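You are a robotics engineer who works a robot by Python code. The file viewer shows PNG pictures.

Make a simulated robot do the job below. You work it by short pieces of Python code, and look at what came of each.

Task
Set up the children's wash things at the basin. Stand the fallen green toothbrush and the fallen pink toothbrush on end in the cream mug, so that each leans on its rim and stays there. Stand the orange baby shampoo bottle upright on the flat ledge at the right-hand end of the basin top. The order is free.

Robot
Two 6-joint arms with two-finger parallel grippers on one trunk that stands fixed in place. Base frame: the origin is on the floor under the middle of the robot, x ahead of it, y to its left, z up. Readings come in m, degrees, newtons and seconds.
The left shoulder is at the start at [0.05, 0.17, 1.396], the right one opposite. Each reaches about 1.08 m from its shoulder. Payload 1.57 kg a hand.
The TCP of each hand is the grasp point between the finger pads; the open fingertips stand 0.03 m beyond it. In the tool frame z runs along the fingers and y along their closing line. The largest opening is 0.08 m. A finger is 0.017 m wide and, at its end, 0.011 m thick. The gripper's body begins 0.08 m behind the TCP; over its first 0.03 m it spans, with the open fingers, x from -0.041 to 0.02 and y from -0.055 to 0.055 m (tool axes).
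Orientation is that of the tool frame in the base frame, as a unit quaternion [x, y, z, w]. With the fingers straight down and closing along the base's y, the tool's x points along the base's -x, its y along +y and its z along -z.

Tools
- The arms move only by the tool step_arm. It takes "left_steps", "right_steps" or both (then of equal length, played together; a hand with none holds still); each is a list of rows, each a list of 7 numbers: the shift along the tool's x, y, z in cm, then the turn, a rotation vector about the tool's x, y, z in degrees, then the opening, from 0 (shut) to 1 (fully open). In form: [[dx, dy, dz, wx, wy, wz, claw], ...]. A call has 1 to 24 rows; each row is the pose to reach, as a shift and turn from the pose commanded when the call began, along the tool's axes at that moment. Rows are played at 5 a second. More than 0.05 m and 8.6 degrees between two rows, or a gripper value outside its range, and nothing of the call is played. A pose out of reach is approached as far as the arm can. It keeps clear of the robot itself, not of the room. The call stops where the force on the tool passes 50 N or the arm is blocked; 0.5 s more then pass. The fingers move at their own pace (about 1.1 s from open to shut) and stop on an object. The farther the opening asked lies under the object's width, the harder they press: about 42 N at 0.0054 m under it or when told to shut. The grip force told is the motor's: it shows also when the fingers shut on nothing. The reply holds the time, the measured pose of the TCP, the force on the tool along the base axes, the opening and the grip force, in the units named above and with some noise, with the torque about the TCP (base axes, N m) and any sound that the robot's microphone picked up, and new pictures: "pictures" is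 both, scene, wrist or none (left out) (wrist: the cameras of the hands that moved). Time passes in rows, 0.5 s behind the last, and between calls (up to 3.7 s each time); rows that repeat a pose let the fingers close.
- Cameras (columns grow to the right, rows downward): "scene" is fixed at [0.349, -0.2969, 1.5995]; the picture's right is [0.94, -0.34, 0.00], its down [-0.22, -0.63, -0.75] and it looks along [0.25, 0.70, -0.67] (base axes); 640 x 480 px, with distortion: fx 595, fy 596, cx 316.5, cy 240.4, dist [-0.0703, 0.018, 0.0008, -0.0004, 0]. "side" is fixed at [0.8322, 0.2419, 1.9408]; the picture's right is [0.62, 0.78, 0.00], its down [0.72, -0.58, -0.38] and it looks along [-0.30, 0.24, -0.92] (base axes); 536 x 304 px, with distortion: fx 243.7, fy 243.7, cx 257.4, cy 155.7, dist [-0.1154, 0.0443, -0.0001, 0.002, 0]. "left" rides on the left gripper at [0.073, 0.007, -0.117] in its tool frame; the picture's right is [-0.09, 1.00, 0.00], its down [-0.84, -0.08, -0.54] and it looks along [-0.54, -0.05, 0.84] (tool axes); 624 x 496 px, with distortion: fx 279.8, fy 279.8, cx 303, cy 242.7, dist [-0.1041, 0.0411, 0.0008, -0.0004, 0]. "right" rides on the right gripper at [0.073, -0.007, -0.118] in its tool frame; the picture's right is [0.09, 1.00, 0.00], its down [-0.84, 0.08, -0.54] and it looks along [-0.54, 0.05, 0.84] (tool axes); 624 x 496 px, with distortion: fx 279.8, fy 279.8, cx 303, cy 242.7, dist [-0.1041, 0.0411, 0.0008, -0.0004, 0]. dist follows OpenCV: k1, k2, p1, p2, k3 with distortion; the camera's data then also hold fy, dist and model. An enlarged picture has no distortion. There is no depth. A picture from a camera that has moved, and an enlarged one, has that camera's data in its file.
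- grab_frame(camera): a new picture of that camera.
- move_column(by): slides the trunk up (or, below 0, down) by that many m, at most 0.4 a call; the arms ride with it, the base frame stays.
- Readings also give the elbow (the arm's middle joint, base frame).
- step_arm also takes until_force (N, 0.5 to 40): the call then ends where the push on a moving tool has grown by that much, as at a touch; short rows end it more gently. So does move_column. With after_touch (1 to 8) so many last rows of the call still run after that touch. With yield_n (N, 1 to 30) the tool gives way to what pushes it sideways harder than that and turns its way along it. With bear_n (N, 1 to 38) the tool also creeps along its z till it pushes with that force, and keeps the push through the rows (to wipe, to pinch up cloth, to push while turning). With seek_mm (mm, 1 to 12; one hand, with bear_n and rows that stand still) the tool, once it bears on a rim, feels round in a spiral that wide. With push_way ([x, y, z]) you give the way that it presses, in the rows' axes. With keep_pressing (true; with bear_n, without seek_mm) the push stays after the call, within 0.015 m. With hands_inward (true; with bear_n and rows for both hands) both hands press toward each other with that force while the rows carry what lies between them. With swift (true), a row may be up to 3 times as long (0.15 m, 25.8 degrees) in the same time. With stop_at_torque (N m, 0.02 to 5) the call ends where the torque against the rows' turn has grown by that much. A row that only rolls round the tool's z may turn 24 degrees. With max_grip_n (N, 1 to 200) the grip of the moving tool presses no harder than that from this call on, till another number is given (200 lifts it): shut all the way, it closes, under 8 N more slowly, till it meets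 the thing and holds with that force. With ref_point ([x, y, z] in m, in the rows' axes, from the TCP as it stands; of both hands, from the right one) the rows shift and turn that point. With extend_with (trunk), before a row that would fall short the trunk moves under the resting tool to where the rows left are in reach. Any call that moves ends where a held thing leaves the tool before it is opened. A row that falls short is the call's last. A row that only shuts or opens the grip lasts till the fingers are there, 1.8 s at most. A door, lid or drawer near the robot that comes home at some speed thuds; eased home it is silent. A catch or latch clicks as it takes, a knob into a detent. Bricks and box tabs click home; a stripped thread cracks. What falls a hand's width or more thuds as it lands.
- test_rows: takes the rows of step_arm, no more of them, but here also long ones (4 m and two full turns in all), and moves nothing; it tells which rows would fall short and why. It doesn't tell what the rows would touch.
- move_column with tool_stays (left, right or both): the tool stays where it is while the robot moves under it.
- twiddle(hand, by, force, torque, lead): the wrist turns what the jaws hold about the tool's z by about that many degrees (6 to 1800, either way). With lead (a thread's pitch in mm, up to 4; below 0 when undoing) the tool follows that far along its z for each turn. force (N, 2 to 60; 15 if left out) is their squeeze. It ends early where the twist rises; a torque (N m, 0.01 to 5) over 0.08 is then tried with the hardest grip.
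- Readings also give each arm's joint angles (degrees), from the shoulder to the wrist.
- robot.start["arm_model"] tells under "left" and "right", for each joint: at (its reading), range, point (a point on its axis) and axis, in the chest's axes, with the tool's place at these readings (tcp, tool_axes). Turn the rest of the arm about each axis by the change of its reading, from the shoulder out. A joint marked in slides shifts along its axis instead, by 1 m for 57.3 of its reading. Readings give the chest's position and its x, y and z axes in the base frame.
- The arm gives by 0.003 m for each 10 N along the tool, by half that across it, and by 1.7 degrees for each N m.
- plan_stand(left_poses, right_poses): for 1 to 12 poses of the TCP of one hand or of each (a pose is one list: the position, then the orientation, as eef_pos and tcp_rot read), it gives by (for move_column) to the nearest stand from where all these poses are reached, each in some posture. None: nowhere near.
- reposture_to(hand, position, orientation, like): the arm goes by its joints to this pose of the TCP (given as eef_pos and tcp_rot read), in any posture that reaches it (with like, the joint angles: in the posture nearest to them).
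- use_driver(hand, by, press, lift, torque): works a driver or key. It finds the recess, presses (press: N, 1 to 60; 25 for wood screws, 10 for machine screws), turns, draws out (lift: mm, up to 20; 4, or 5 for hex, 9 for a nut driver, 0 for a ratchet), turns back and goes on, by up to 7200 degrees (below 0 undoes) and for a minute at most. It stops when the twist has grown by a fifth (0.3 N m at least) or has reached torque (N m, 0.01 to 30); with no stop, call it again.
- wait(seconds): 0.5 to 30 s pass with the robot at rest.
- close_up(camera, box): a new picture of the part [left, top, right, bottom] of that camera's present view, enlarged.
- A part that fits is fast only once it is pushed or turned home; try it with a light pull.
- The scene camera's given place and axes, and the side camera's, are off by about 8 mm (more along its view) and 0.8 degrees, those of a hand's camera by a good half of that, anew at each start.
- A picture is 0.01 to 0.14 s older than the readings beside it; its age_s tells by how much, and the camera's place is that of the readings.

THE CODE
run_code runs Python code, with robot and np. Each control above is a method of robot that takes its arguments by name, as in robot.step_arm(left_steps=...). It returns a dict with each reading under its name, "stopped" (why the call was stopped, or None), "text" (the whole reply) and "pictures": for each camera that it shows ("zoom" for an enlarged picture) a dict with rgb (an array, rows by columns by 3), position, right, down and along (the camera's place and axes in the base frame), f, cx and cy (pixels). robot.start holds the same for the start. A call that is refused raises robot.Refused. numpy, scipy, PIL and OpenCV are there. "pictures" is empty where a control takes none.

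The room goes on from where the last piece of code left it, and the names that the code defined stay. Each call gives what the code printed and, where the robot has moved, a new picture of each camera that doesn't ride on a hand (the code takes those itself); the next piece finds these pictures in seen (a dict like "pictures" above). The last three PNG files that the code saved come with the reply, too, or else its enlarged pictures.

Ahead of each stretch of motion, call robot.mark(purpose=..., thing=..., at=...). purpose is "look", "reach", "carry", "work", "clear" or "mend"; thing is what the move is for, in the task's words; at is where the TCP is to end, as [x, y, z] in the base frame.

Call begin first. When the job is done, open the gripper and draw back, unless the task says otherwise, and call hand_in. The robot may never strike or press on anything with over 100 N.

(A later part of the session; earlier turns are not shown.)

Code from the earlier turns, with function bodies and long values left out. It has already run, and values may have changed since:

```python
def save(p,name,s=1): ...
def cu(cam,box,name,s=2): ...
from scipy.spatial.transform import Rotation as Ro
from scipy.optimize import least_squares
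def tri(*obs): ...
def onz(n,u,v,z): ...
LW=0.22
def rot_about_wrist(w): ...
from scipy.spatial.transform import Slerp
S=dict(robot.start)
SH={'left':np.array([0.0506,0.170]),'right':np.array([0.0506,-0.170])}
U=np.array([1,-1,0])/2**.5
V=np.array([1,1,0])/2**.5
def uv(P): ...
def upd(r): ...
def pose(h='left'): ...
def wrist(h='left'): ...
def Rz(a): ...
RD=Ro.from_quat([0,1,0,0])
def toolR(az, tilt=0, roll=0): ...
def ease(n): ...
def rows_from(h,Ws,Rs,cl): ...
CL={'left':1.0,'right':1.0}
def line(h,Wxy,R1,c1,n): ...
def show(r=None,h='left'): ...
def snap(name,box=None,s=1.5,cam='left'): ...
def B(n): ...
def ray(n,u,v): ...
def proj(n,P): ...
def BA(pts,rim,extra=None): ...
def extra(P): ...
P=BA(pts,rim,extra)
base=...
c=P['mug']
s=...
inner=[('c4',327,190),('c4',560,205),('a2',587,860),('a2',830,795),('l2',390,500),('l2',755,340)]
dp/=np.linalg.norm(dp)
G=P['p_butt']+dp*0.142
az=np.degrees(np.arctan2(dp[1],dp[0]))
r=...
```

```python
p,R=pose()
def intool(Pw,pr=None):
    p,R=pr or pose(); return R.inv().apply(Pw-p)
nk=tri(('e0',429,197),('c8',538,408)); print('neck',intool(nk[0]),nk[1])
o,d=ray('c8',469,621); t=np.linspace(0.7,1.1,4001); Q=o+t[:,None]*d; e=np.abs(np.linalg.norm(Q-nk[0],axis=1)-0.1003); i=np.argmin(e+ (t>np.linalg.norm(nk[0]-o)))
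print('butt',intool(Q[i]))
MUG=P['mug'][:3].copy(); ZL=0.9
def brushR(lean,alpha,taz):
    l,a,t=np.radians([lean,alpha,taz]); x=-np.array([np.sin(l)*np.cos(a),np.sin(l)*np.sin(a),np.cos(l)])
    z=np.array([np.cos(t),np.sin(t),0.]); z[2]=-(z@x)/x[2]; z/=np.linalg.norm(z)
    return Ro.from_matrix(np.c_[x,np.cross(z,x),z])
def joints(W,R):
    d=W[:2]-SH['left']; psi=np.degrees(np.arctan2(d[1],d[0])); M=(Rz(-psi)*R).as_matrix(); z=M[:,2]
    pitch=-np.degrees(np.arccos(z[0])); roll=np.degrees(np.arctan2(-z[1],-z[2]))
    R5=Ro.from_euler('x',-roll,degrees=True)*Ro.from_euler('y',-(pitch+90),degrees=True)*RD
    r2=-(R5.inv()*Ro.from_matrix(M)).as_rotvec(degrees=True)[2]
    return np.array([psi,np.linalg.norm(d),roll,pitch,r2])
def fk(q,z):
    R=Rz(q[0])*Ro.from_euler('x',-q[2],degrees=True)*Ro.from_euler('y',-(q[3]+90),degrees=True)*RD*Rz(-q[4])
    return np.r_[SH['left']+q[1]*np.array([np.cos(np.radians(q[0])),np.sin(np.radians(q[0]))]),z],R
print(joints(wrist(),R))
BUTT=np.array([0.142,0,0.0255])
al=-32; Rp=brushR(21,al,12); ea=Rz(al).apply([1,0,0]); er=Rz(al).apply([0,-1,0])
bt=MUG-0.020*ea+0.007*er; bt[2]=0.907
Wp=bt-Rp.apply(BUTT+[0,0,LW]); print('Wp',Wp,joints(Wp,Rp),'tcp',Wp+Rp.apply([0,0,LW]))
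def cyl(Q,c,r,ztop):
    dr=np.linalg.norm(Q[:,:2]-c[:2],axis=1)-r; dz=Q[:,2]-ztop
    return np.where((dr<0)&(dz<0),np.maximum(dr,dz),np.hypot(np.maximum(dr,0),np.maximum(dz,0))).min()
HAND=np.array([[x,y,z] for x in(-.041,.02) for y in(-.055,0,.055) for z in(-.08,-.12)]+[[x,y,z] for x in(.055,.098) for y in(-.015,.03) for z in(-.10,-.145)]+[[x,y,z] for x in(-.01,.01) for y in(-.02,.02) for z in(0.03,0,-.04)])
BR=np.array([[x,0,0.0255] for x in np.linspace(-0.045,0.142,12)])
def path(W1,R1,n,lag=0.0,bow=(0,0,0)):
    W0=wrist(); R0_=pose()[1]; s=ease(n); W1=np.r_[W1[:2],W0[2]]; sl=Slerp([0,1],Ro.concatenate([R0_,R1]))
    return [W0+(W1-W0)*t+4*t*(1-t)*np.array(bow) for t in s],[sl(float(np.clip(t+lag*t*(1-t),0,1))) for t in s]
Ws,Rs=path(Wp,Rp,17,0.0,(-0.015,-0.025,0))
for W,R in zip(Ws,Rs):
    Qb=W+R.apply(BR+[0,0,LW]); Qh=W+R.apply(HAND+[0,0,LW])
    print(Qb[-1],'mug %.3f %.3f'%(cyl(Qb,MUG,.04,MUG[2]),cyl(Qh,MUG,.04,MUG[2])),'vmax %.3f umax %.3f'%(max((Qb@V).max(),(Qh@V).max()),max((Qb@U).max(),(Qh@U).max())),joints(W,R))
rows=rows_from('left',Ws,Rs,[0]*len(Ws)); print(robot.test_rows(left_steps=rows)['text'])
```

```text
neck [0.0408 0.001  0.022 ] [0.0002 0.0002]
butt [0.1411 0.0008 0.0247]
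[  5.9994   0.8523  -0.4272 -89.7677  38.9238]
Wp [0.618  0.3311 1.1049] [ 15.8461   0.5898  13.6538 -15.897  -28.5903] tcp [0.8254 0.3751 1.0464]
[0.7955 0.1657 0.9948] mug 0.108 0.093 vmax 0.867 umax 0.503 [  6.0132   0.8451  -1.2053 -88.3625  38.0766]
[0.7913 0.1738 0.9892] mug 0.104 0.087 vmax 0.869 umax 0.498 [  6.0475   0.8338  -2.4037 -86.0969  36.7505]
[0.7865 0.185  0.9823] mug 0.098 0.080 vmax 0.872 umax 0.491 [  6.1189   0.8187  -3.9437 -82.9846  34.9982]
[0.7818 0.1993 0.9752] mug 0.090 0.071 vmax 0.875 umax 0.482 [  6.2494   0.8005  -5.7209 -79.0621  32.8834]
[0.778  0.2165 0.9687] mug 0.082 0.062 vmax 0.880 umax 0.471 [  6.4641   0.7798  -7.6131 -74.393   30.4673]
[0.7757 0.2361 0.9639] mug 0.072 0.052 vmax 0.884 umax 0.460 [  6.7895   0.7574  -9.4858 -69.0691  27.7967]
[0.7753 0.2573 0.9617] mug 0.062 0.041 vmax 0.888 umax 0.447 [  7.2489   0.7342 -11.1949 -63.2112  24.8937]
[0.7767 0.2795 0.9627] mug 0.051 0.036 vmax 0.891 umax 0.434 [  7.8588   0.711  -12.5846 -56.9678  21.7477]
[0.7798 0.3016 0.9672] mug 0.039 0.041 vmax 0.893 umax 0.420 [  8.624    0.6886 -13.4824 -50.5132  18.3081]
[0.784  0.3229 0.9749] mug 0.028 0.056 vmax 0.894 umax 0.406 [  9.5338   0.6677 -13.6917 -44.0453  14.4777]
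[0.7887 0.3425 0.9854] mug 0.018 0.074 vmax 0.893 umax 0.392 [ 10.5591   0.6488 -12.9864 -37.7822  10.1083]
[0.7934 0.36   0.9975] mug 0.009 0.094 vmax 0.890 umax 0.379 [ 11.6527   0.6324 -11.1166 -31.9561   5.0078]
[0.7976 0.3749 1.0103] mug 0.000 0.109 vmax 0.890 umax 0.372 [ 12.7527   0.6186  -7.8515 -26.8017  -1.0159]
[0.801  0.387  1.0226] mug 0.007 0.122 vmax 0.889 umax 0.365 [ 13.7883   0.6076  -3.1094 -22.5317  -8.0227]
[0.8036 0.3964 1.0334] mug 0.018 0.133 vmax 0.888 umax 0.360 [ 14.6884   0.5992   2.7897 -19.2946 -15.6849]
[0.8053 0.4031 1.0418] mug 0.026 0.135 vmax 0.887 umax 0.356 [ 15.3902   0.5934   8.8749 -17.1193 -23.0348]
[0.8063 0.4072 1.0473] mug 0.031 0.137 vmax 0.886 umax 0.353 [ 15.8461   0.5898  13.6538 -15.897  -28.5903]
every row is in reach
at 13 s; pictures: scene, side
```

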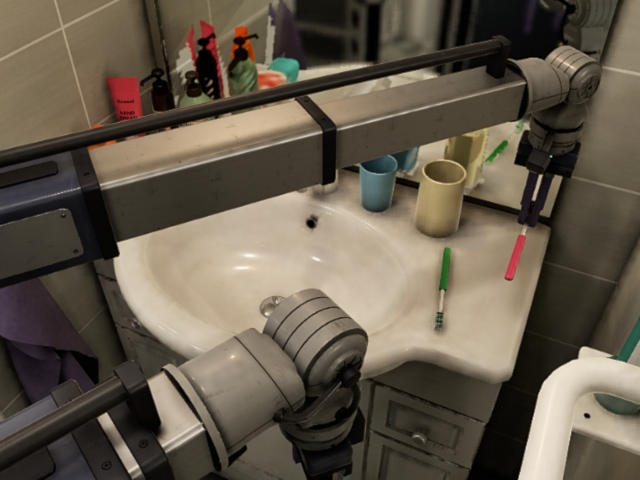

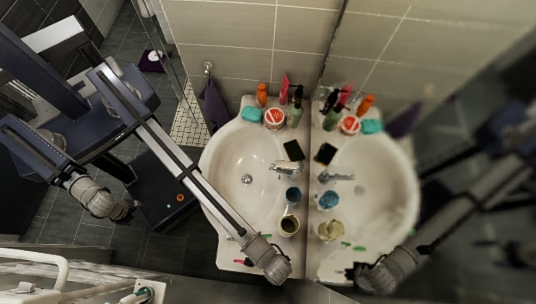

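```python
def sm(t,a=0,b=1):
    x=np.clip((t-a)/(b-a),0,1); return 0.15*x+0.85*(1-np.cos(np.pi*x))/2
def jpath(W1,R1,n,win):
    W0=wrist(); q0=joints(W0,pose()[1]); q1=joints(W1,R1); out=[]
    for t in np.arange(1,n+1)/n:
        out.append(fk(q0+(q1-q0)*np.array([sm(t,*w) for w in win]),W0[2]))
    return [o[0] for o in out],[o[1] for o in out]
def report(Ws,Rs):
    for W,R in zip(Ws,Rs):
        Qb=W+R.apply(BR+[0,0,LW]); Qh=W+R.apply(HAND+[0,0,LW])
        print(Qb[-1],'mug %.3f %.3f'%(cyl(Qb,MUG,.04,MUG[2]),cyl(Qh,MUG,.04,MUG[2])),'vmax %.3f umax %.3f'%(max((Qb@V).max(),(Qh@V).max()),max((Qb@U).max(),(Qh@U).max())),'tcp',W+R.apply([0,0,LW]))
def steps(rows):
    a=np.array([[0]*7]+rows); return np.linalg.norm(np.diff(a[:,:3],axis=0),axis=1).max(),max(np.degrees((Ro.from_rotvec(a[i,3:6],degrees=True).inv()*Ro.from_rotvec(a[i+1,3:6],degrees=True)).magnitude()) for i in range(len(rows)))
Ws,Rs=jpath(Wp,Rp,19,[(0.35,1),(0,0.8),(0,0.9),(0,0.8),(0,0.95)]); report(Ws,Rs)
rows=rows_from('left',Ws,Rs,[0]*len(Ws)); print(steps(rows))
```

```text
[0.7979 0.1617 0.9963] mug 0.113 0.098 vmax 0.865 umax 0.507 tcp [0.8994 0.26   1.0253]
[0.7972 0.1634 0.992 ] mug 0.117 0.100 vmax 0.866 umax 0.507 tcp [0.9003 0.2585 1.0258]
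[0.7968 0.166  0.9864] mug 0.123 0.103 vmax 0.866 umax 0.506 tcp [0.9016 0.2563 1.0275]
[0.7973 0.1696 0.9801] mug 0.128 0.107 vmax 0.866 umax 0.505 tcp [0.903  0.2535 1.0312]
[0.7993 0.1741 0.9744] mug 0.134 0.112 vmax 0.865 umax 0.503 tcp [0.9041 0.2504 1.0376]
[0.8029 0.1798 0.9704] mug 0.139 0.113 vmax 0.862 umax 0.499 tcp [0.9044 0.2472 1.0475]
[0.808  0.1874 0.9692] mug 0.143 0.116 vmax 0.859 umax 0.497 tcp [0.9031 0.2451 1.061 ]
[0.814  0.2001 0.9718] mug 0.140 0.120 vmax 0.856 umax 0.494 tcp [0.8996 0.2478 1.0777]
[0.82   0.2174 0.9783] mug 0.132 0.123 vmax 0.854 umax 0.486 tcp [0.8934 0.2548 1.0967]
[0.8247 0.2389 0.9884] mug 0.117 0.123 vmax 0.853 umax 0.473 tcp [0.8848 0.2656 1.1168]
[0.8273 0.2635 1.001 ] mug 0.097 0.126 vmax 0.852 umax 0.456 tcp [0.8741 0.2795 1.1365]
[0.8274 0.2898 1.0145] mug 0.073 0.130 vmax 0.856 umax 0.437 tcp [0.8624 0.2952 1.1543]
[0.8251 0.3162 1.0272] mug 0.048 0.131 vmax 0.859 umax 0.417 tcp [0.851  0.3116 1.169 ]
[0.8212 0.3411 1.0375] mug 0.031 0.135 vmax 0.863 umax 0.398 tcp [0.8411 0.3276 1.1797]
[0.8169 0.3631 1.0441] mug 0.028 0.138 vmax 0.869 umax 0.383 tcp [0.8338 0.3423 1.1858]
[0.813  0.3809 1.0458] mug 0.030 0.139 vmax 0.875 umax 0.371 tcp [0.8305 0.3548 1.1866]
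[0.8098 0.3945 1.0467] mug 0.031 0.138 vmax 0.880 umax 0.363 tcp [0.8281 0.3647 1.1866]
[0.8074 0.4038 1.0473] mug 0.031 0.137 vmax 0.884 umax 0.356 tcp [0.8263 0.3717 1.1866]
[0.8063 0.4072 1.0473] mug 0.031 0.137 vmax 0.886 umax 0.353 tcp [0.8254 0.3751 1.1866]
(np.float64(2.646839652419772), np.float64(8.491980372232332))
at 13 s; pictures: none, as the robot has not moved
```

```python
Ws,Rs=jpath(Wp,Rp,20,[(0.35,1),(0,0.8),(0,0.9),(0,0.8),(0,0.95)])
rows=rows_from('left',Ws,Rs,[0]*len(Ws)); t=robot.test_rows(left_steps=rows)['text']; print(t)
if t.startswith('every'):
    r=upd(robot.step_arm(left_steps=rows)); show(r)
snap('f0'); snap('c9',[370,20,530,240],1.5,'scene'); snap('s6',[255,200,325,260],2,'side')
```

```text
every row is in reach
stopped: None {}
  left eef_pos [0.8256, 0.3762, 1.1863]
  left tcp_rot [0.017, 0.796, 0.137, 0.589]
  left wrist_force [-0.1, -0.6, 0.9]
  left torque [0.01, -0.03, 0.01]
  left width 0.0046
  left grip_force 41.8
  left joint angles [15.9, 0.0, 4.9, 6.1, 14.1, -16.0, -28.9]
  t 18.0 chest [0.0007, 0.0009, 1.2473] wrist [0.6182 0.3326 1.2453]
c9 (480, 640, 3) 1275.0 29.3 480.8
s6 (306, 536, 3) 1189.5 104.9 -217.2
at 18 s; pictures: scene, side, f0.png, c9.png, s6.png
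```

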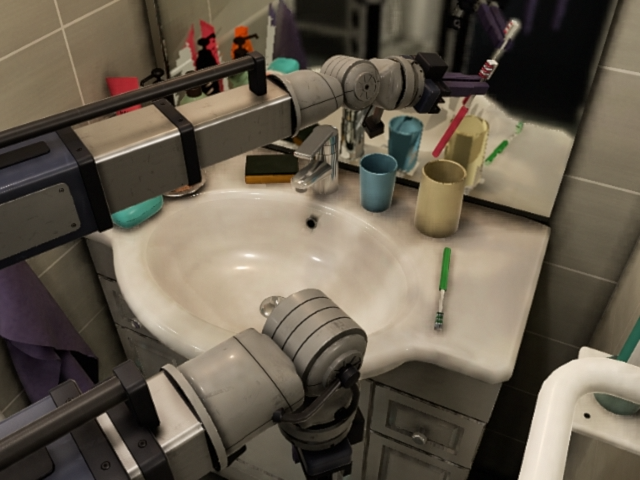

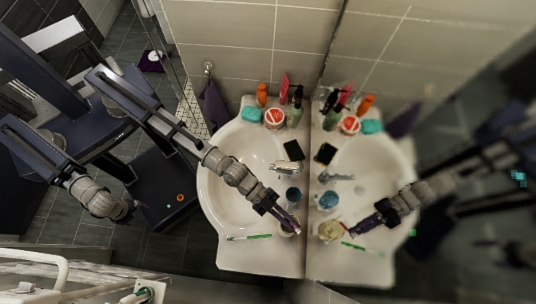

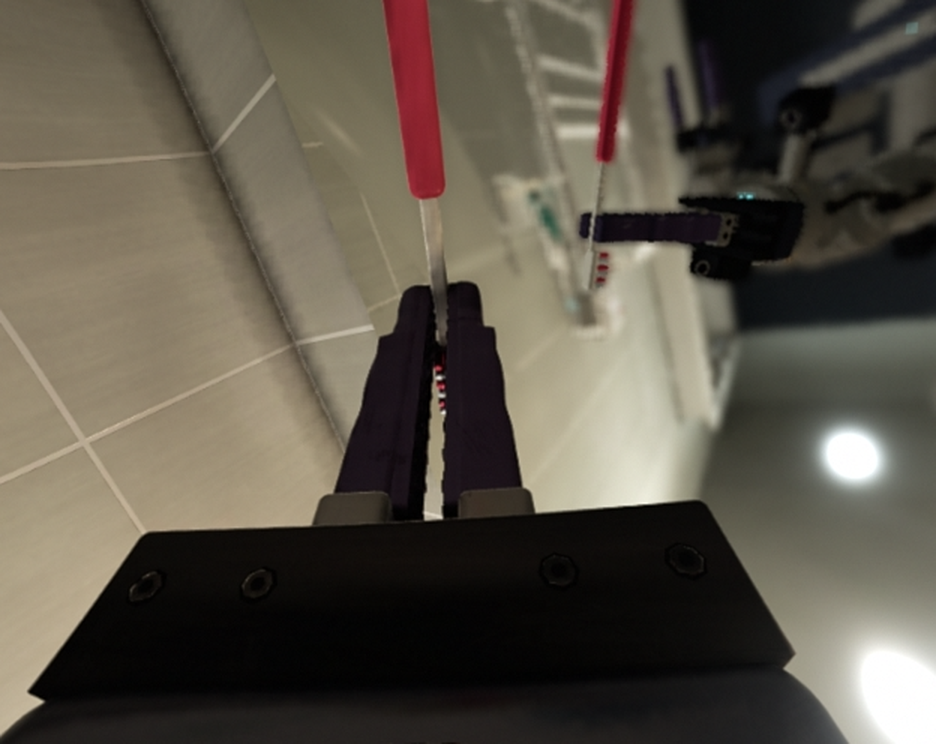

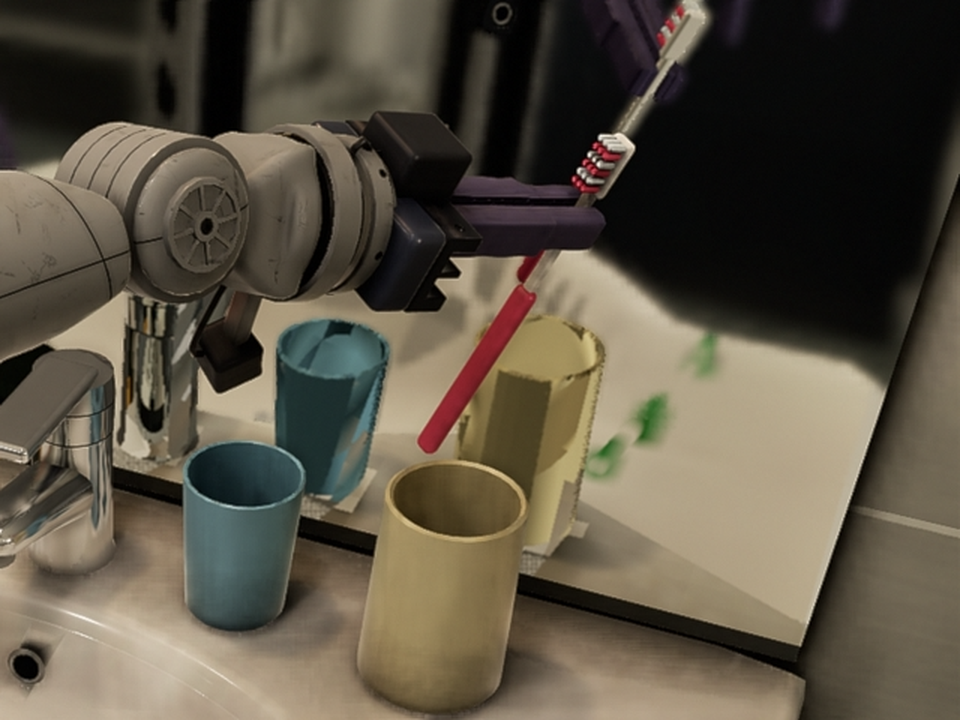

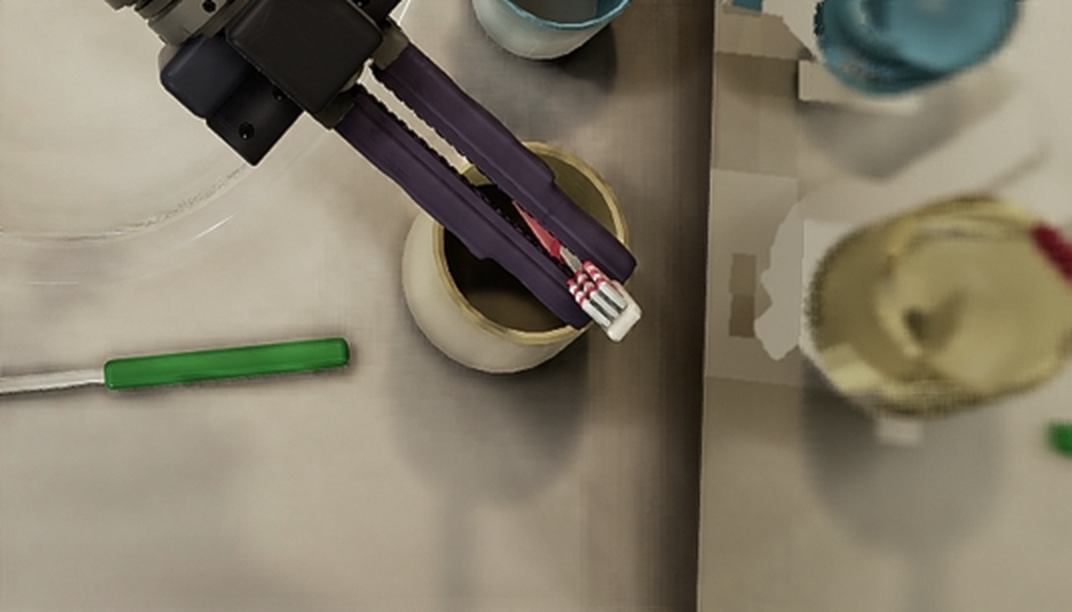

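```python
p,R=pose()
for q in ([0.141,0,0.0255],[0.041,0,0.0255],[-0.043,0,0.0255]):
    Q=p+R.apply(q); print(Q,np.linalg.norm((Q-MUG)[:2]),proj('c9',Q),proj('s6',Q))
print(tri(('c9',527,288),('s6',560,252)))
fl=[(480,177),(622,320),(582,222),(410,188),(612,390),(535,186),(610,265)]
s=least_squares(lambda x:[np.linalg.norm(onz('s5',u,v,x[0])[:2]-MUG[:2])-x[1] for u,v in fl],[0.9,0.033]); print(s.x,s.fun*1000)
print('blue',tri(('c9',244,479),('a2',1082,795)))
```

```text
[0.8066 0.4078 1.0478] 0.021074474405824634 [425.9562 450.2447] [514.6001 174.2744]
[0.8371 0.389  1.1412] 0.01693745900979102 [528.5463 293.0364] [568.2881 244.9277]
[0.8628 0.3731 1.2196] 0.04631127293888057 [627.4688 141.4485] [625.4514 320.1543]
(array([0.8356, 0.3858, 1.1453]), array([0.0017, 0.0017]))
[0.9116 0.0355] [-1.0345 -0.0786  0.1444 -0.0844  0.5771  0.2793  0.1968]
blue (array([0.7483, 0.4937, 0.9887]), array([0.0006, 0.0006]))
at 18 s; pictures: none, as the robot has not moved
```

```python
r=upd(robot.move_column(by=-0.127)); show(r)
r=upd(robot.move_column(by=-0.014,until_force=1.5)); show(r)
p,R=pose(); print(p+R.apply([0.141,0,0.0255]))
snap('g0'); snap('c10',[390,100,510,240],1.5,'scene'); snap('s7',[265,205,315,250],2,'side')
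```

```text
stopped: None {}
  left eef_pos [0.826, 0.3753, 1.0592]
  left tcp_rot [0.018, 0.796, 0.137, 0.589]
  left wrist_force [1.5, 0.7, 0.3]
  left torque [-0.02, -0.01, 0.01]
  left width 0.0046
  left grip_force 41.9
  left joint angles [15.9, 0.0, 4.9, 6.1, 14.2, -16.0, -29.1]
  t 20.0 chest [0.0002, 0.0003, 1.1181] wrist [0.6185 0.332  1.1182]
stopped: the force on the tool changed by as much as was asked; the commanded pose is now the measured one {}
  left eef_pos [0.8272, 0.3755, 1.0487]
  left tcp_rot [0.016, 0.795, 0.138, 0.59]
  left wrist_force [-0.2, 0.4, 0.3]
  left torque [0.0, -0.08, -0.04]
  left width 0.0046
  left grip_force 42.1
  left joint angles [16.0, 0.0, 4.9, 6.1, 14.3, -15.8, -29.2]
  t 21.5 chest [-0.0004, 0.0002, 1.1081] wrist [0.6197 0.3314 1.1071]
[0.8085 0.4072 0.9102]
c10 (480, 640, 3) 2018.7 -137.2 481.3
s7 (306, 536, 3) 1592.0 51.3 -323.9
at 21 s; pictures: scene, side, g0.png, c10.png, s7.png
```

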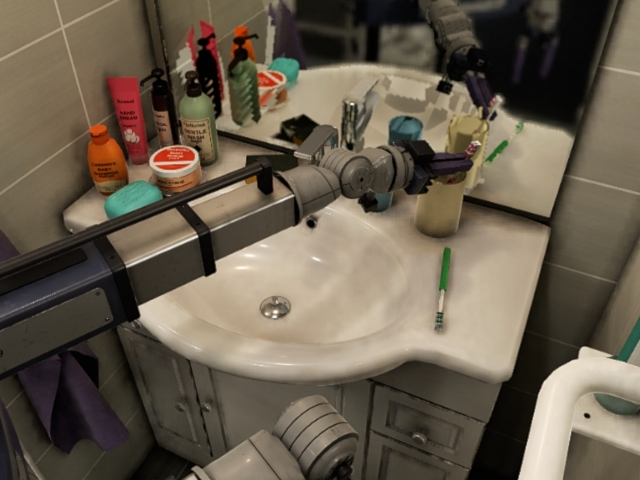

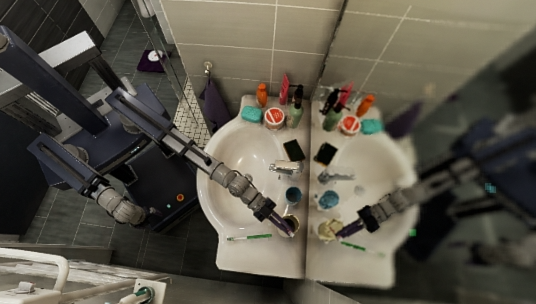

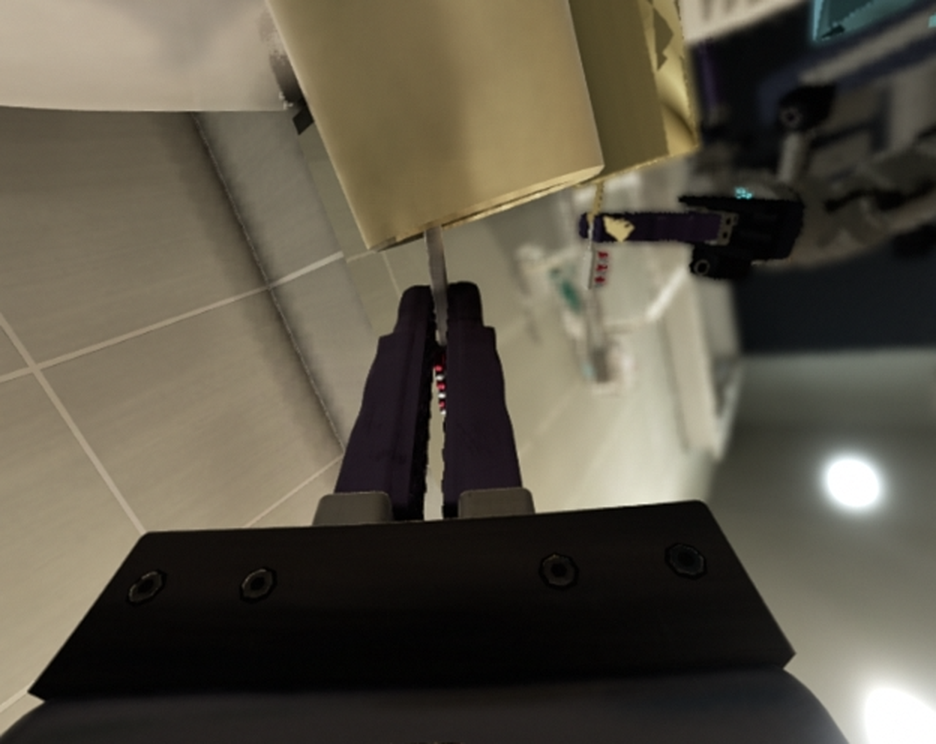

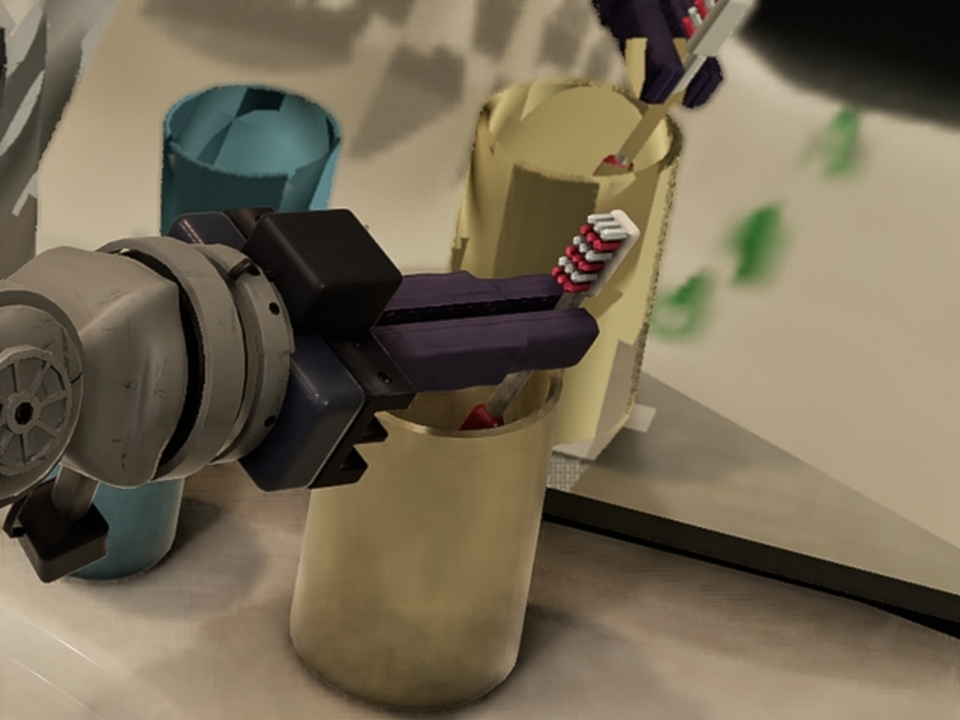

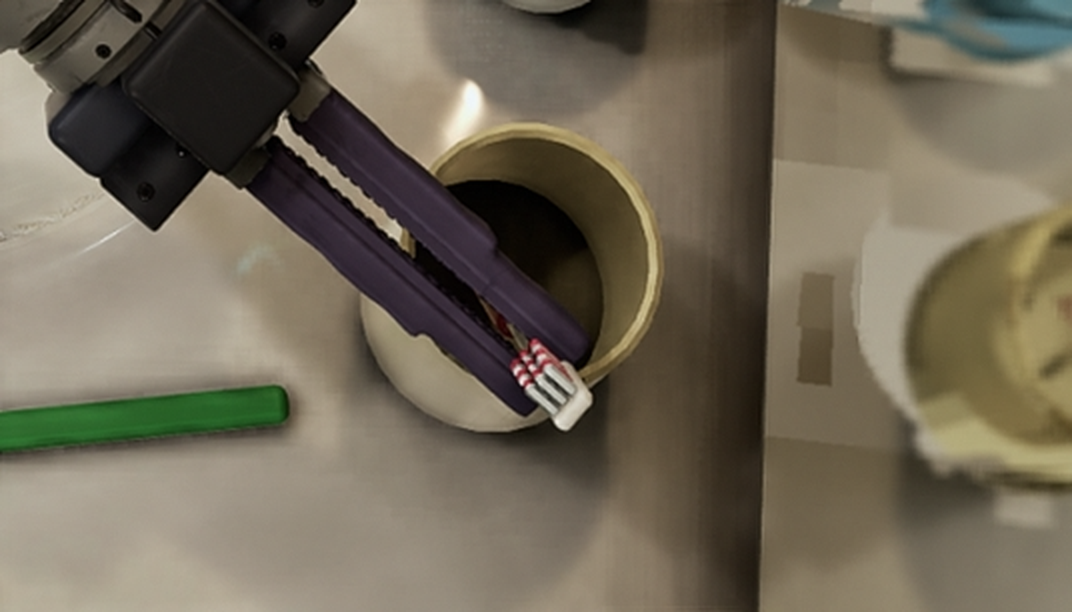

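```python
W0=wrist(); R=pose()[1]; back=-Rz(12).apply([1,0,0])
robot.mark(purpose='clear',thing='pink toothbrush',at=[0.798,0.369,1.14])
ds=[0,0,0,0,0.004,0.014,0.025,0.03]; cl=[0.12,0.2,0.28,0.35,0.35,0.35,0.35,0.35]
r=upd(robot.step_arm(left_steps=rows_from('left',[W0+back*d for d in ds],[R]*len(ds),cl))); CL['left']=0.35; show(r)
snap('h0'); snap('c11',[390,100,510,240],1.5,'scene'); snap('s8',[265,205,315,250],2,'side')
```

```text
stopped: None {}
  left eef_pos [0.7966, 0.3703, 1.05]
  left tcp_rot [0.018, 0.796, 0.136, 0.59]
  left wrist_force [-0.5, -0.8, -0.8]
  left torque [0.0, -0.02, 0.04]
  left width 0.0286
  left grip_force 0.1
  left joint angles [16.1, 0.0, 4.0, 5.2, 14.7, -15.9, -29.6]
  t 24.7 chest [-0.0004, 0.0002, 1.1082] wrist [0.589  0.3274 1.1088]
c11 (480, 640, 3) 2018.7 -137.2 481.3
s8 (306, 536, 3) 1592.0 51.3 -323.9
at 25 s; pictures: scene, side, h0.png, c11.png, s8.png
```

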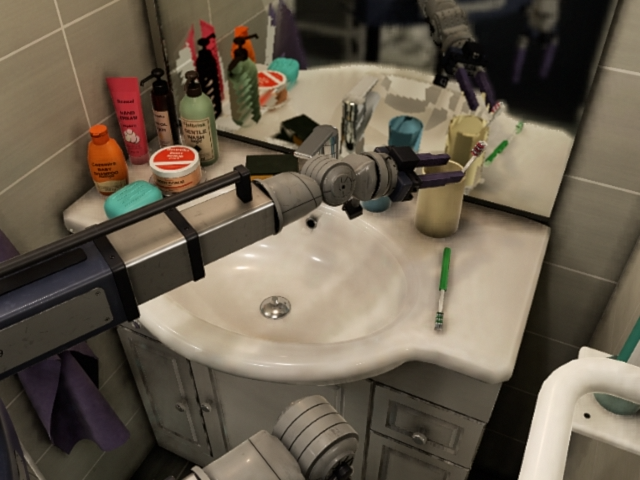

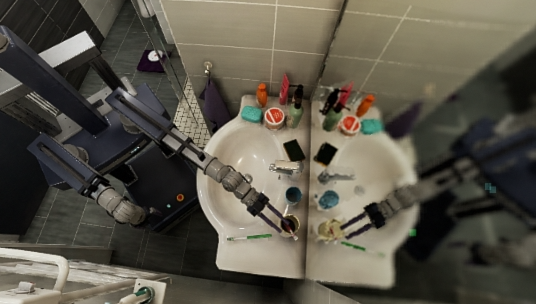

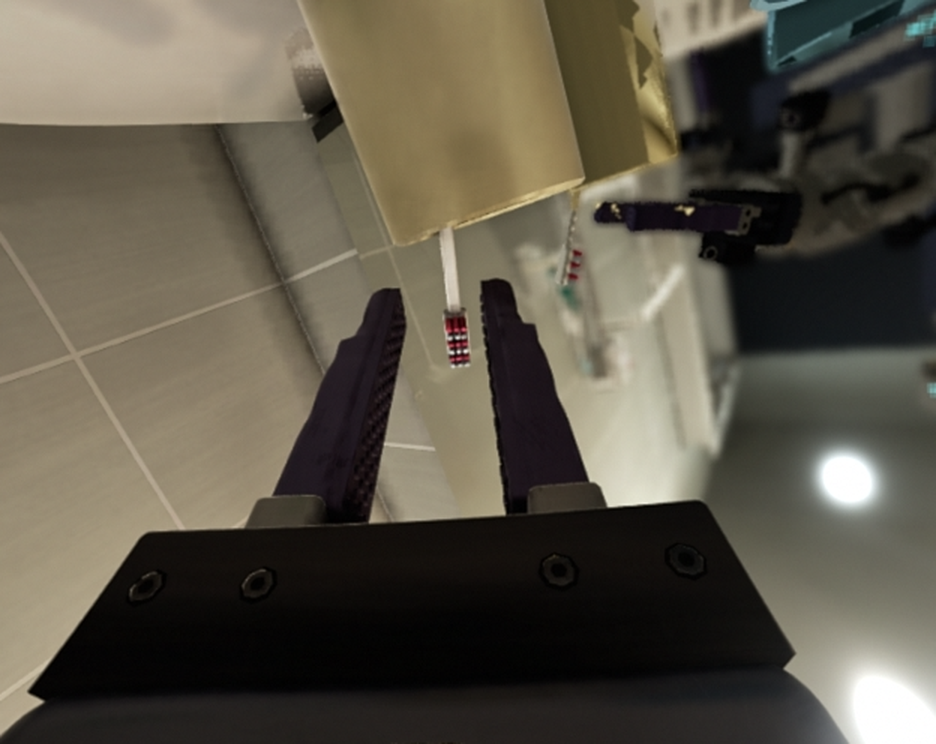

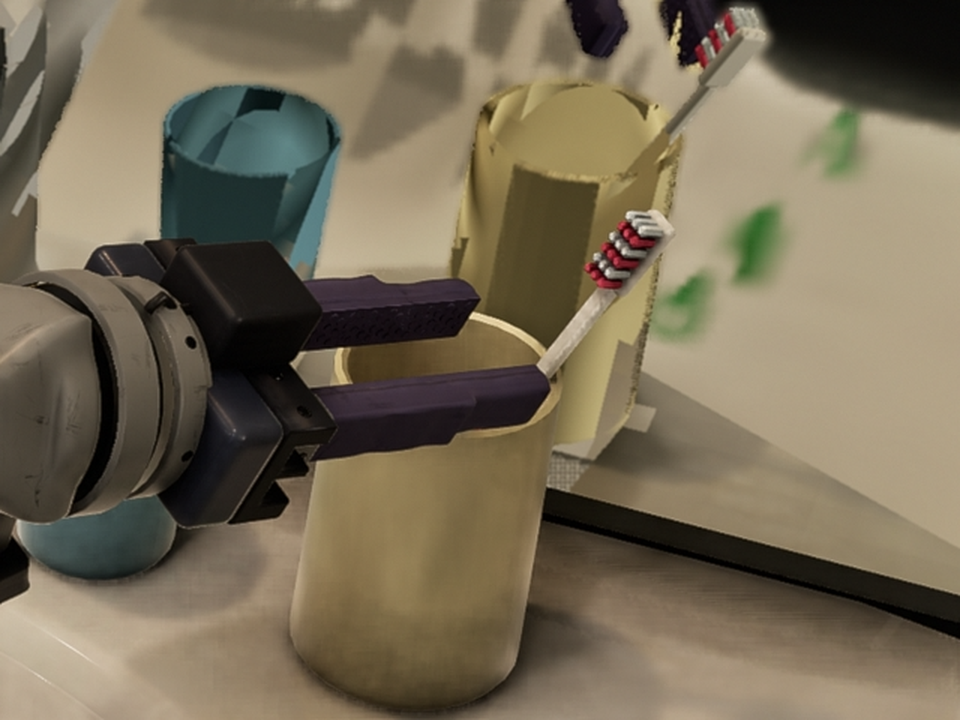

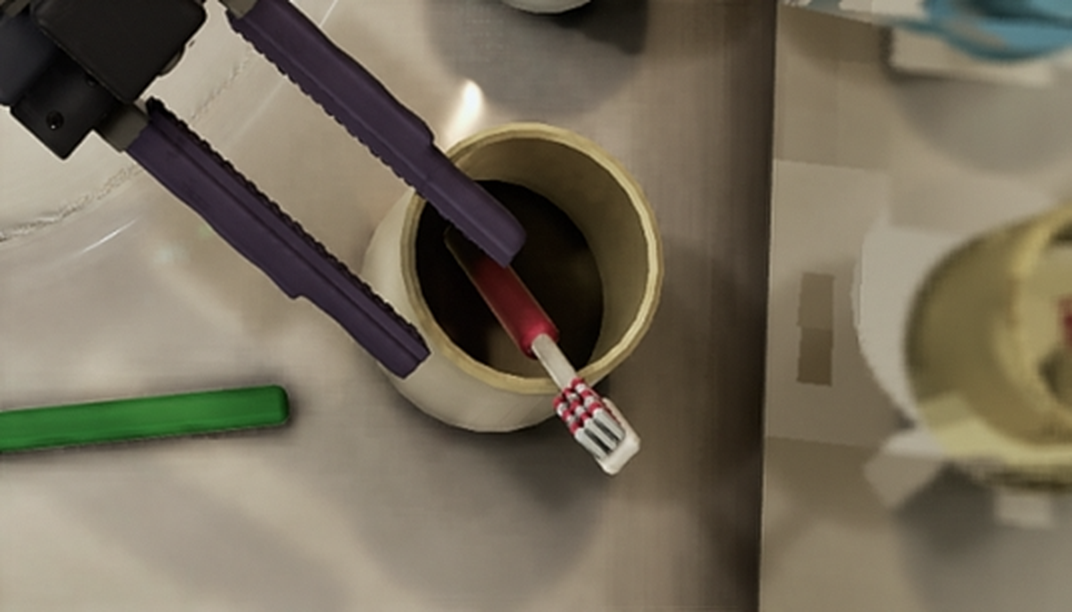

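```python
ptip=tri(('c11',663,222),('s8',622,458))[0]; pbut=onz('s8',457,230,0.909); print(ptip,pbut,np.linalg.norm(ptip-pbut),pbut-MUG)
d=ptip-pbut; print('az',np.degrees(np.arctan2(d[1],d[0])),'lean',np.degrees(np.arccos(d[2]/np.linalg.norm(d))))
prim=pbut+d*(MUG[2]-pbut[2])/d[2]; print(prim-MUG,np.linalg.norm(prim-MUG))
PK=pbut+np.linspace(0,1,40)[:,None]*d; PKr=np.where(np.linspace(0,.185,40)<0.102,0.0065,np.where(np.linspace(0,.185,40)<0.155,0.004,0.012))
def evalg(bx,by,lean,al):
    l,a=np.radians([lean,al]); e=np.array([np.sin(l)*np.cos(a),np.sin(l)*np.sin(a),np.cos(l)]); b=np.r_[MUG[:2]+[bx,by],0.909]
    G=b+np.linspace(0,.185,40)[:,None]*e
    dm=min((np.linalg.norm((G+[0,0,h])[:,None]-PK[None],axis=2)-PKr[:,None]-PKr[None]).min() for h in np.linspace(0,.14,15))
    rr=b+e*(MUG[2]-b[2])/e[2]
    return np.array([dm,0.033-0.0065-np.hypot(bx,by),0.033-0.0035-np.linalg.norm((rr-MUG)[:2])])
from scipy.optimize import minimize
for lean in (12,16,20):
  for al in range(-180,180,30):
    best=max((minimize(lambda x:-evalg(x[0]/100,x[1]/100,lean,al).min()*100,x0,method='Nelder-Mead',options=dict(xatol=.02,fatol=.005)) for x0 in ([1,1.5],[-1,-1.5])),key=lambda s:-s.fun)
    print(lean,al,best.x,evalg(*best.x/100,lean,al)*1000)
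print('platform',uv(onz('s4',570,268,1.28)),uv(onz('s4',608,328,1.2)))
print('basin front',[uv(onz('s3',u,v,0.88)) for u,v in[(830,0),(802,100),(810,200)]])
```

```text
[0.8792 0.3767 1.077 ] [0.8062 0.408  0.909 ] 0.1858204383451035 [-0.0208  0.0055 -0.1068]
az -23.181601236288927 lean 25.314374747443896
[ 0.0256 -0.0144  0.    ] 0.029394512491310205
12 -180 [0.9027 1.7447] [6.857  6.856  7.3354]
12 -150 [0.9929 1.9407] [ 4.7015  4.7    16.8682]
12 -120 [-0.0627  2.2551] [ 3.9244  3.9401 17.1791]
12 -90 [-0.053   2.3281] [ 3.2143  3.2132 28.7115]
12 -60 [0.1242 2.2453] [ 4.0125  4.0125 16.6028]
12 -30 [-0.1636  1.9911] [6.5984 6.5215 9.5487]
12 0 [-0.7988  1.9476] [5.1204 5.45   5.0938]
12 30 [-0.8941  1.5151] [0.902  8.9073 0.9155]
12 60 [-1.9039 -1.7469] [ 0.6595  0.6607 21.5046]
12 90 [-1.6187 -1.8861] [ 1.6495  1.6452 12.8645]
12 120 [-1.1486 -2.0411] [3.079  3.0795 6.6534]
12 150 [1.6207 1.1099] [6.8013 6.8574 6.7894]
16 -180 [1.3203 1.6017] [5.7133 5.7429 5.8384]
16 -150 [0.2639 2.175 ] [4.583  4.591  4.7686]
16 -120 [0.5508 2.3818] [ 2.0545  2.0533 19.3341]
16 -90 [-0.5315  2.4427] [ 1.5014  1.5016 21.3391]
16 -60 [-0.4213  2.4515] [ 1.6399  1.6254 18.2245]
16 -30 [-2.126  -1.1098] [2.5923 2.518  2.5746]
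16 0 [-1.2852  1.9462] [3.1081 3.1773 3.1472]
16 30 [-2.4011 -1.3765] [-1.1727 -1.177  26.5565]
16 60 [-2.2166 -1.5475] [-0.53   -0.5333 16.5028]
16 90 [-1.886  -1.7363] [0.8492 0.8646 6.4468]
16 120 [-1.1159 -2.1211] [2.4936 2.5323 2.505 ]
16 150 [1.9672 0.7922] [5.3719 5.293  5.2811]
20 -180 [1.7428 1.3973] [3.9231 4.1624 3.9105]
20 -150 [0.7723 2.1799] [3.3392 3.3732 3.4574]
20 -120 [-0.5262  2.4172] [1.7626 1.7614 3.0461]
20 -90 [-1.1057  2.4103] [-0.0136 -0.018  11.0553]
20 -60 [-1.7349 -0.2378] [-6.6069  8.9888 -6.596 ]
20 -30 [-2.4759 -0.8233] [0.416  0.4077 0.4388]
20 0 [-1.7214  1.8793] [0.8102 1.0142 0.8302]
20 30 [-2.6997  1.2756] [-3.4391 -3.3587 -3.3707]
20 60 [ 1.4598 -2.7058] [-8.6889 -4.2446 -5.1653]
20 90 [-1.902  -1.8205] [0.1573 0.1715 1.4179]
20 120 [-0.6875 -2.4234] [1.2425 1.3093 1.5554]
20 150 [2.2781 0.4388] [3.342  3.3003 3.3132]
platform [-0.1584  0.2634  1.28  ] [-0.1554  0.266   1.2   ]
basin front [array([-0.023 ,  0.4589,  0.88  ]), array([0.1146, 0.4503, 0.88  ]), array([0.2358, 0.4849, 0.88  ])]
at 25 s; pictures: none, as the robot has not moved
```

```python
dg=P['g_head']-P['g_butt']; dg[2]=0; print(np.linalg.norm(dg)); dg/=np.linalg.norm(dg)
Gg=P['g_butt']+dg*0.142; azg=np.degrees(np.arctan2(-dg[1],-dg[0])); print(Gg,azg)
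BLUE=np.array([0.7483,0.4937,0.9887])
def clear(Ws,Rs,extra=None):
    out=[]
    for W,R in zip(Ws,Rs):
        Q=W+R.apply((HAND if extra is None else np.r_[HAND,extra])+[0,0,LW])
        out.append([cyl(Q,MUG,.04,MUG[2]),cyl(Q,BLUE,.035,BLUE[2]),np.linalg.norm(Q[:,None]-PK[None],axis=2).min(),Q[:,2].min()-ZL,0.952-(Q@V).max(),0.6-(Q@U).max()])
    return np.array(out)
win=[(0,0.75),(0.1,1),(0,1),(0.05,1),(0,1)]
Ws,Rs=jpath(Gg,toolR(azg),20,win)
c=clear([W+[0,0,0.075] for W in Ws],Rs); print(c.min(0),steps(rows_from('left',Ws,Rs,[.35]*20)))
if c.min()>0.025 and steps(rows_from('left',Ws,Rs,[.35]*20))[1]<8.5:
    robot.mark(purpose='reach',thing='green toothbrush',at=[float(Gg[0]),float(Gg[1]),0.931])
    r=upd(robot.move_column(by=0.075))
    Ws,Rs=jpath(Gg,toolR(azg),20,win)
    r=upd(robot.step_arm(left_steps=rows_from('left',Ws,Rs,[.35]*20))); show(r)
    snap('i0'); snap('i1',[220,100,390,300]); snap('c12',[390,230,500,350],1.5,'scene')
```

```text
0.15563279349624187
[0.7344 0.2152 0.905 ] 56.71332796836613
[0.0534 0.1204 0.0557 0.0328 0.0916 0.1656] (np.float64(2.372920006460222), np.float64(7.538172066921038))
stopped: None {}
  left eef_pos [0.7346, 0.2127, 0.9626]
  left tcp_rot [-0.477, 0.879, 0.0, -0.002]
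  left wrist_force [-0.4, -0.2, 0.4]
  left torque [-0.03, 0.02, -0.01]
  left width 0.0286
  left grip_force 0.0
  left joint angles [3.7, 0.0, 7.6, 8.8, 0.1, -90.2, 53.3]
  t 30.4 chest [0.0008, -0.0005, 1.1827] wrist [0.7354 0.2131 1.1826]
i1 (497, 624, 3) 674.2 306.7 356.5
c12 (480, 640, 3) 2363.4 -194.0 41.7
at 30 s; pictures: scene, side, i0.png, i1.png, c12.png
```

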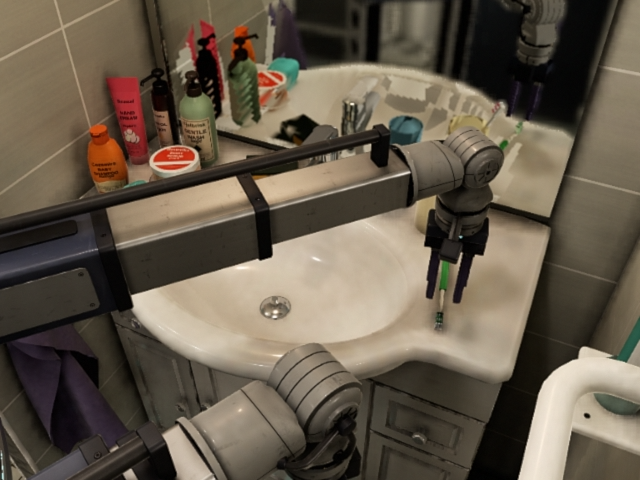

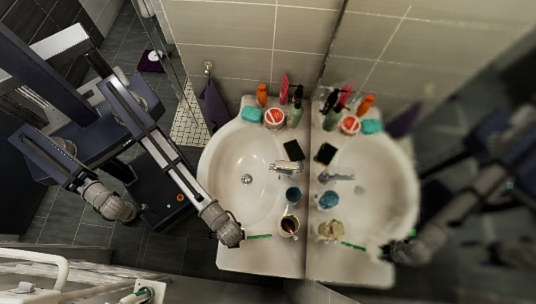

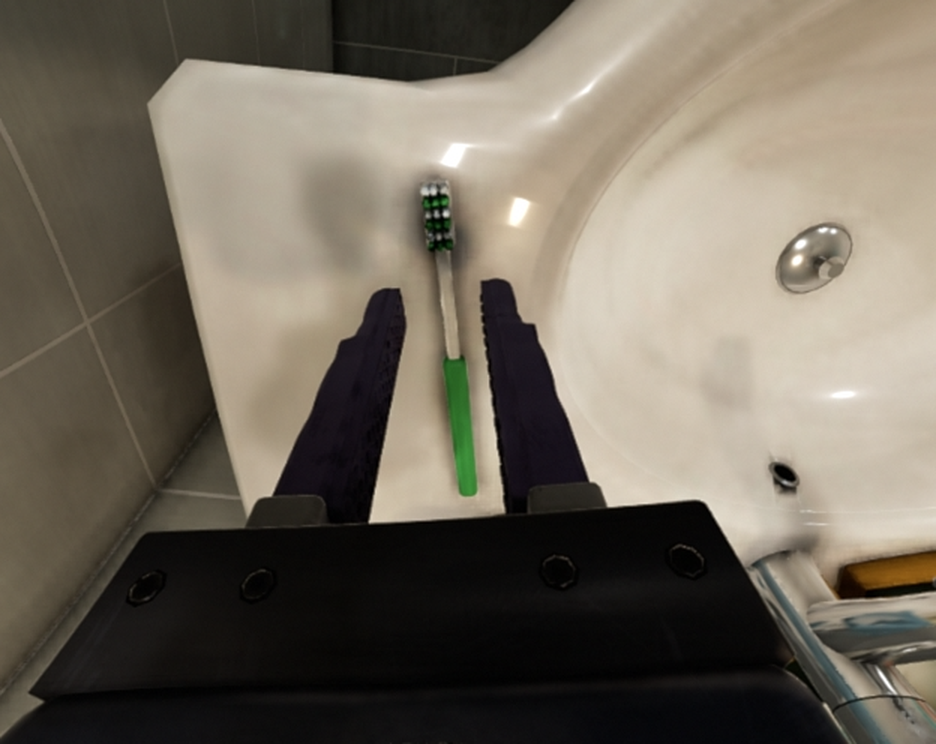

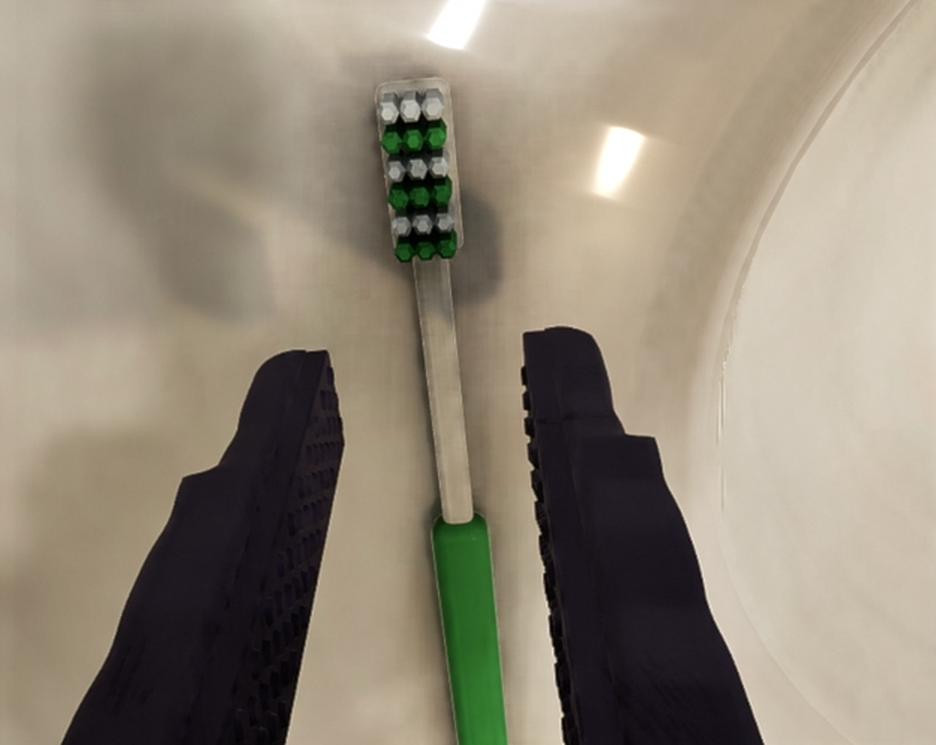

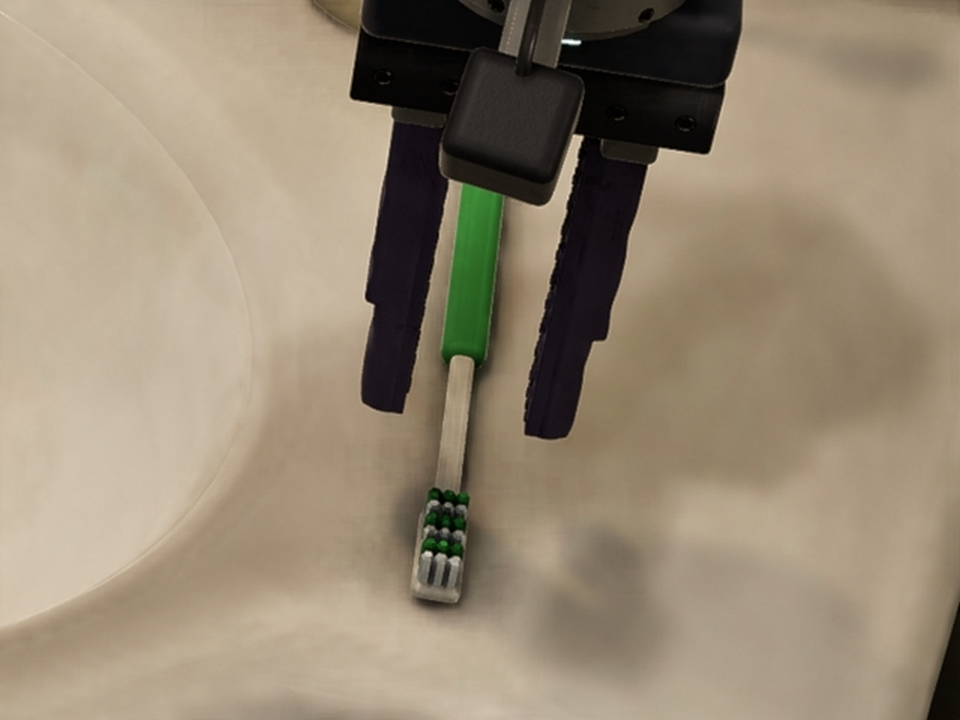

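```python
for o in ([('i1',457,523),('c12',463,356)],[('i1',412,80),('c12',436,598)],[('i1',426,252),('c12',449,493)]):
    Q,e=tri(*o); print(Q,intool(Q),e)
print(intool(P['g_butt']),intool(onz('i0',468,494,0.906)))
Q,e=tri(('d1',362,17),('c6',408,529)); print('pink ref',Q,e)
```

```text
[0.7566 0.2509 0.9059] [-0.0442  0.0023  0.0565] [0.0005 0.0005]
[0.7113 0.1819 0.9033] [0.0383 0.0027 0.0594] [0.0008 0.0008]
[0.7243 0.2021 0.9161] [0.0144 0.0028 0.0466] [0.0005 0.0005]
[-0.1442  0.0007  0.0571] [-0.1432  0.0024  0.0561]
pink ref [0.8695 0.2329 0.9071] [0.0002 0.0002]
at 30 s; pictures: none, as the robot has not moved
```

```python
r=upd(robot.move_column(by=float(0.9300-pose()[0][2]),until_force=3)); show(r)
snap('j1',[250,130,350,230])
if pose()[0][2]<0.932:
    r=upd(robot.step_arm(left_steps=[[0,0,0,0,0,0,0]])); CL['left']=0; show(r)
snap('j2',[220,100,390,300]); snap('c13',[400,240,490,340],1.5,'scene')
```

```text
stopped: None {}
  left eef_pos [0.735, 0.2139, 0.9314]
  left tcp_rot [-0.477, 0.879, 0.0, -0.002]
  left wrist_force [0.0, -0.1, -0.4]
  left torque [0.0, 0.0, 0.0]
  left width 0.0286
  left grip_force 0.0
  left joint angles [3.7, 0.0, 7.7, 8.8, 0.1, -90.2, 53.2]
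  t 33.0 chest [0.0007, 0.0008, 1.1515] wrist [0.7358 0.2143 1.1514]
j1 (497, 624, 3) 1357.1 326.6 558.1
stopped: None {}
  left eef_pos [0.7341, 0.2139, 0.9309]
  left tcp_rot [-0.477, 0.879, 0.0, -0.002]
  left wrist_force [-0.1, 0.2, 0.1]
  left torque [-0.02, 0.04, -0.04]
  left width 0.0045
  left grip_force 41.9
  left joint angles [3.7, 0.0, 7.6, 8.8, 0.1, -90.2, 53.2]
  t 33.8 chest [0.0006, 0.0008, 1.1516] wrist [0.7349 0.2143 1.1509]
j2 (497, 624, 3) 674.2 306.7 356.5
c13 (480, 640, 3) 2840.4 -297.2 1.9
at 34 s; pictures: scene, side, j1.png, j2.png, c13.png
```

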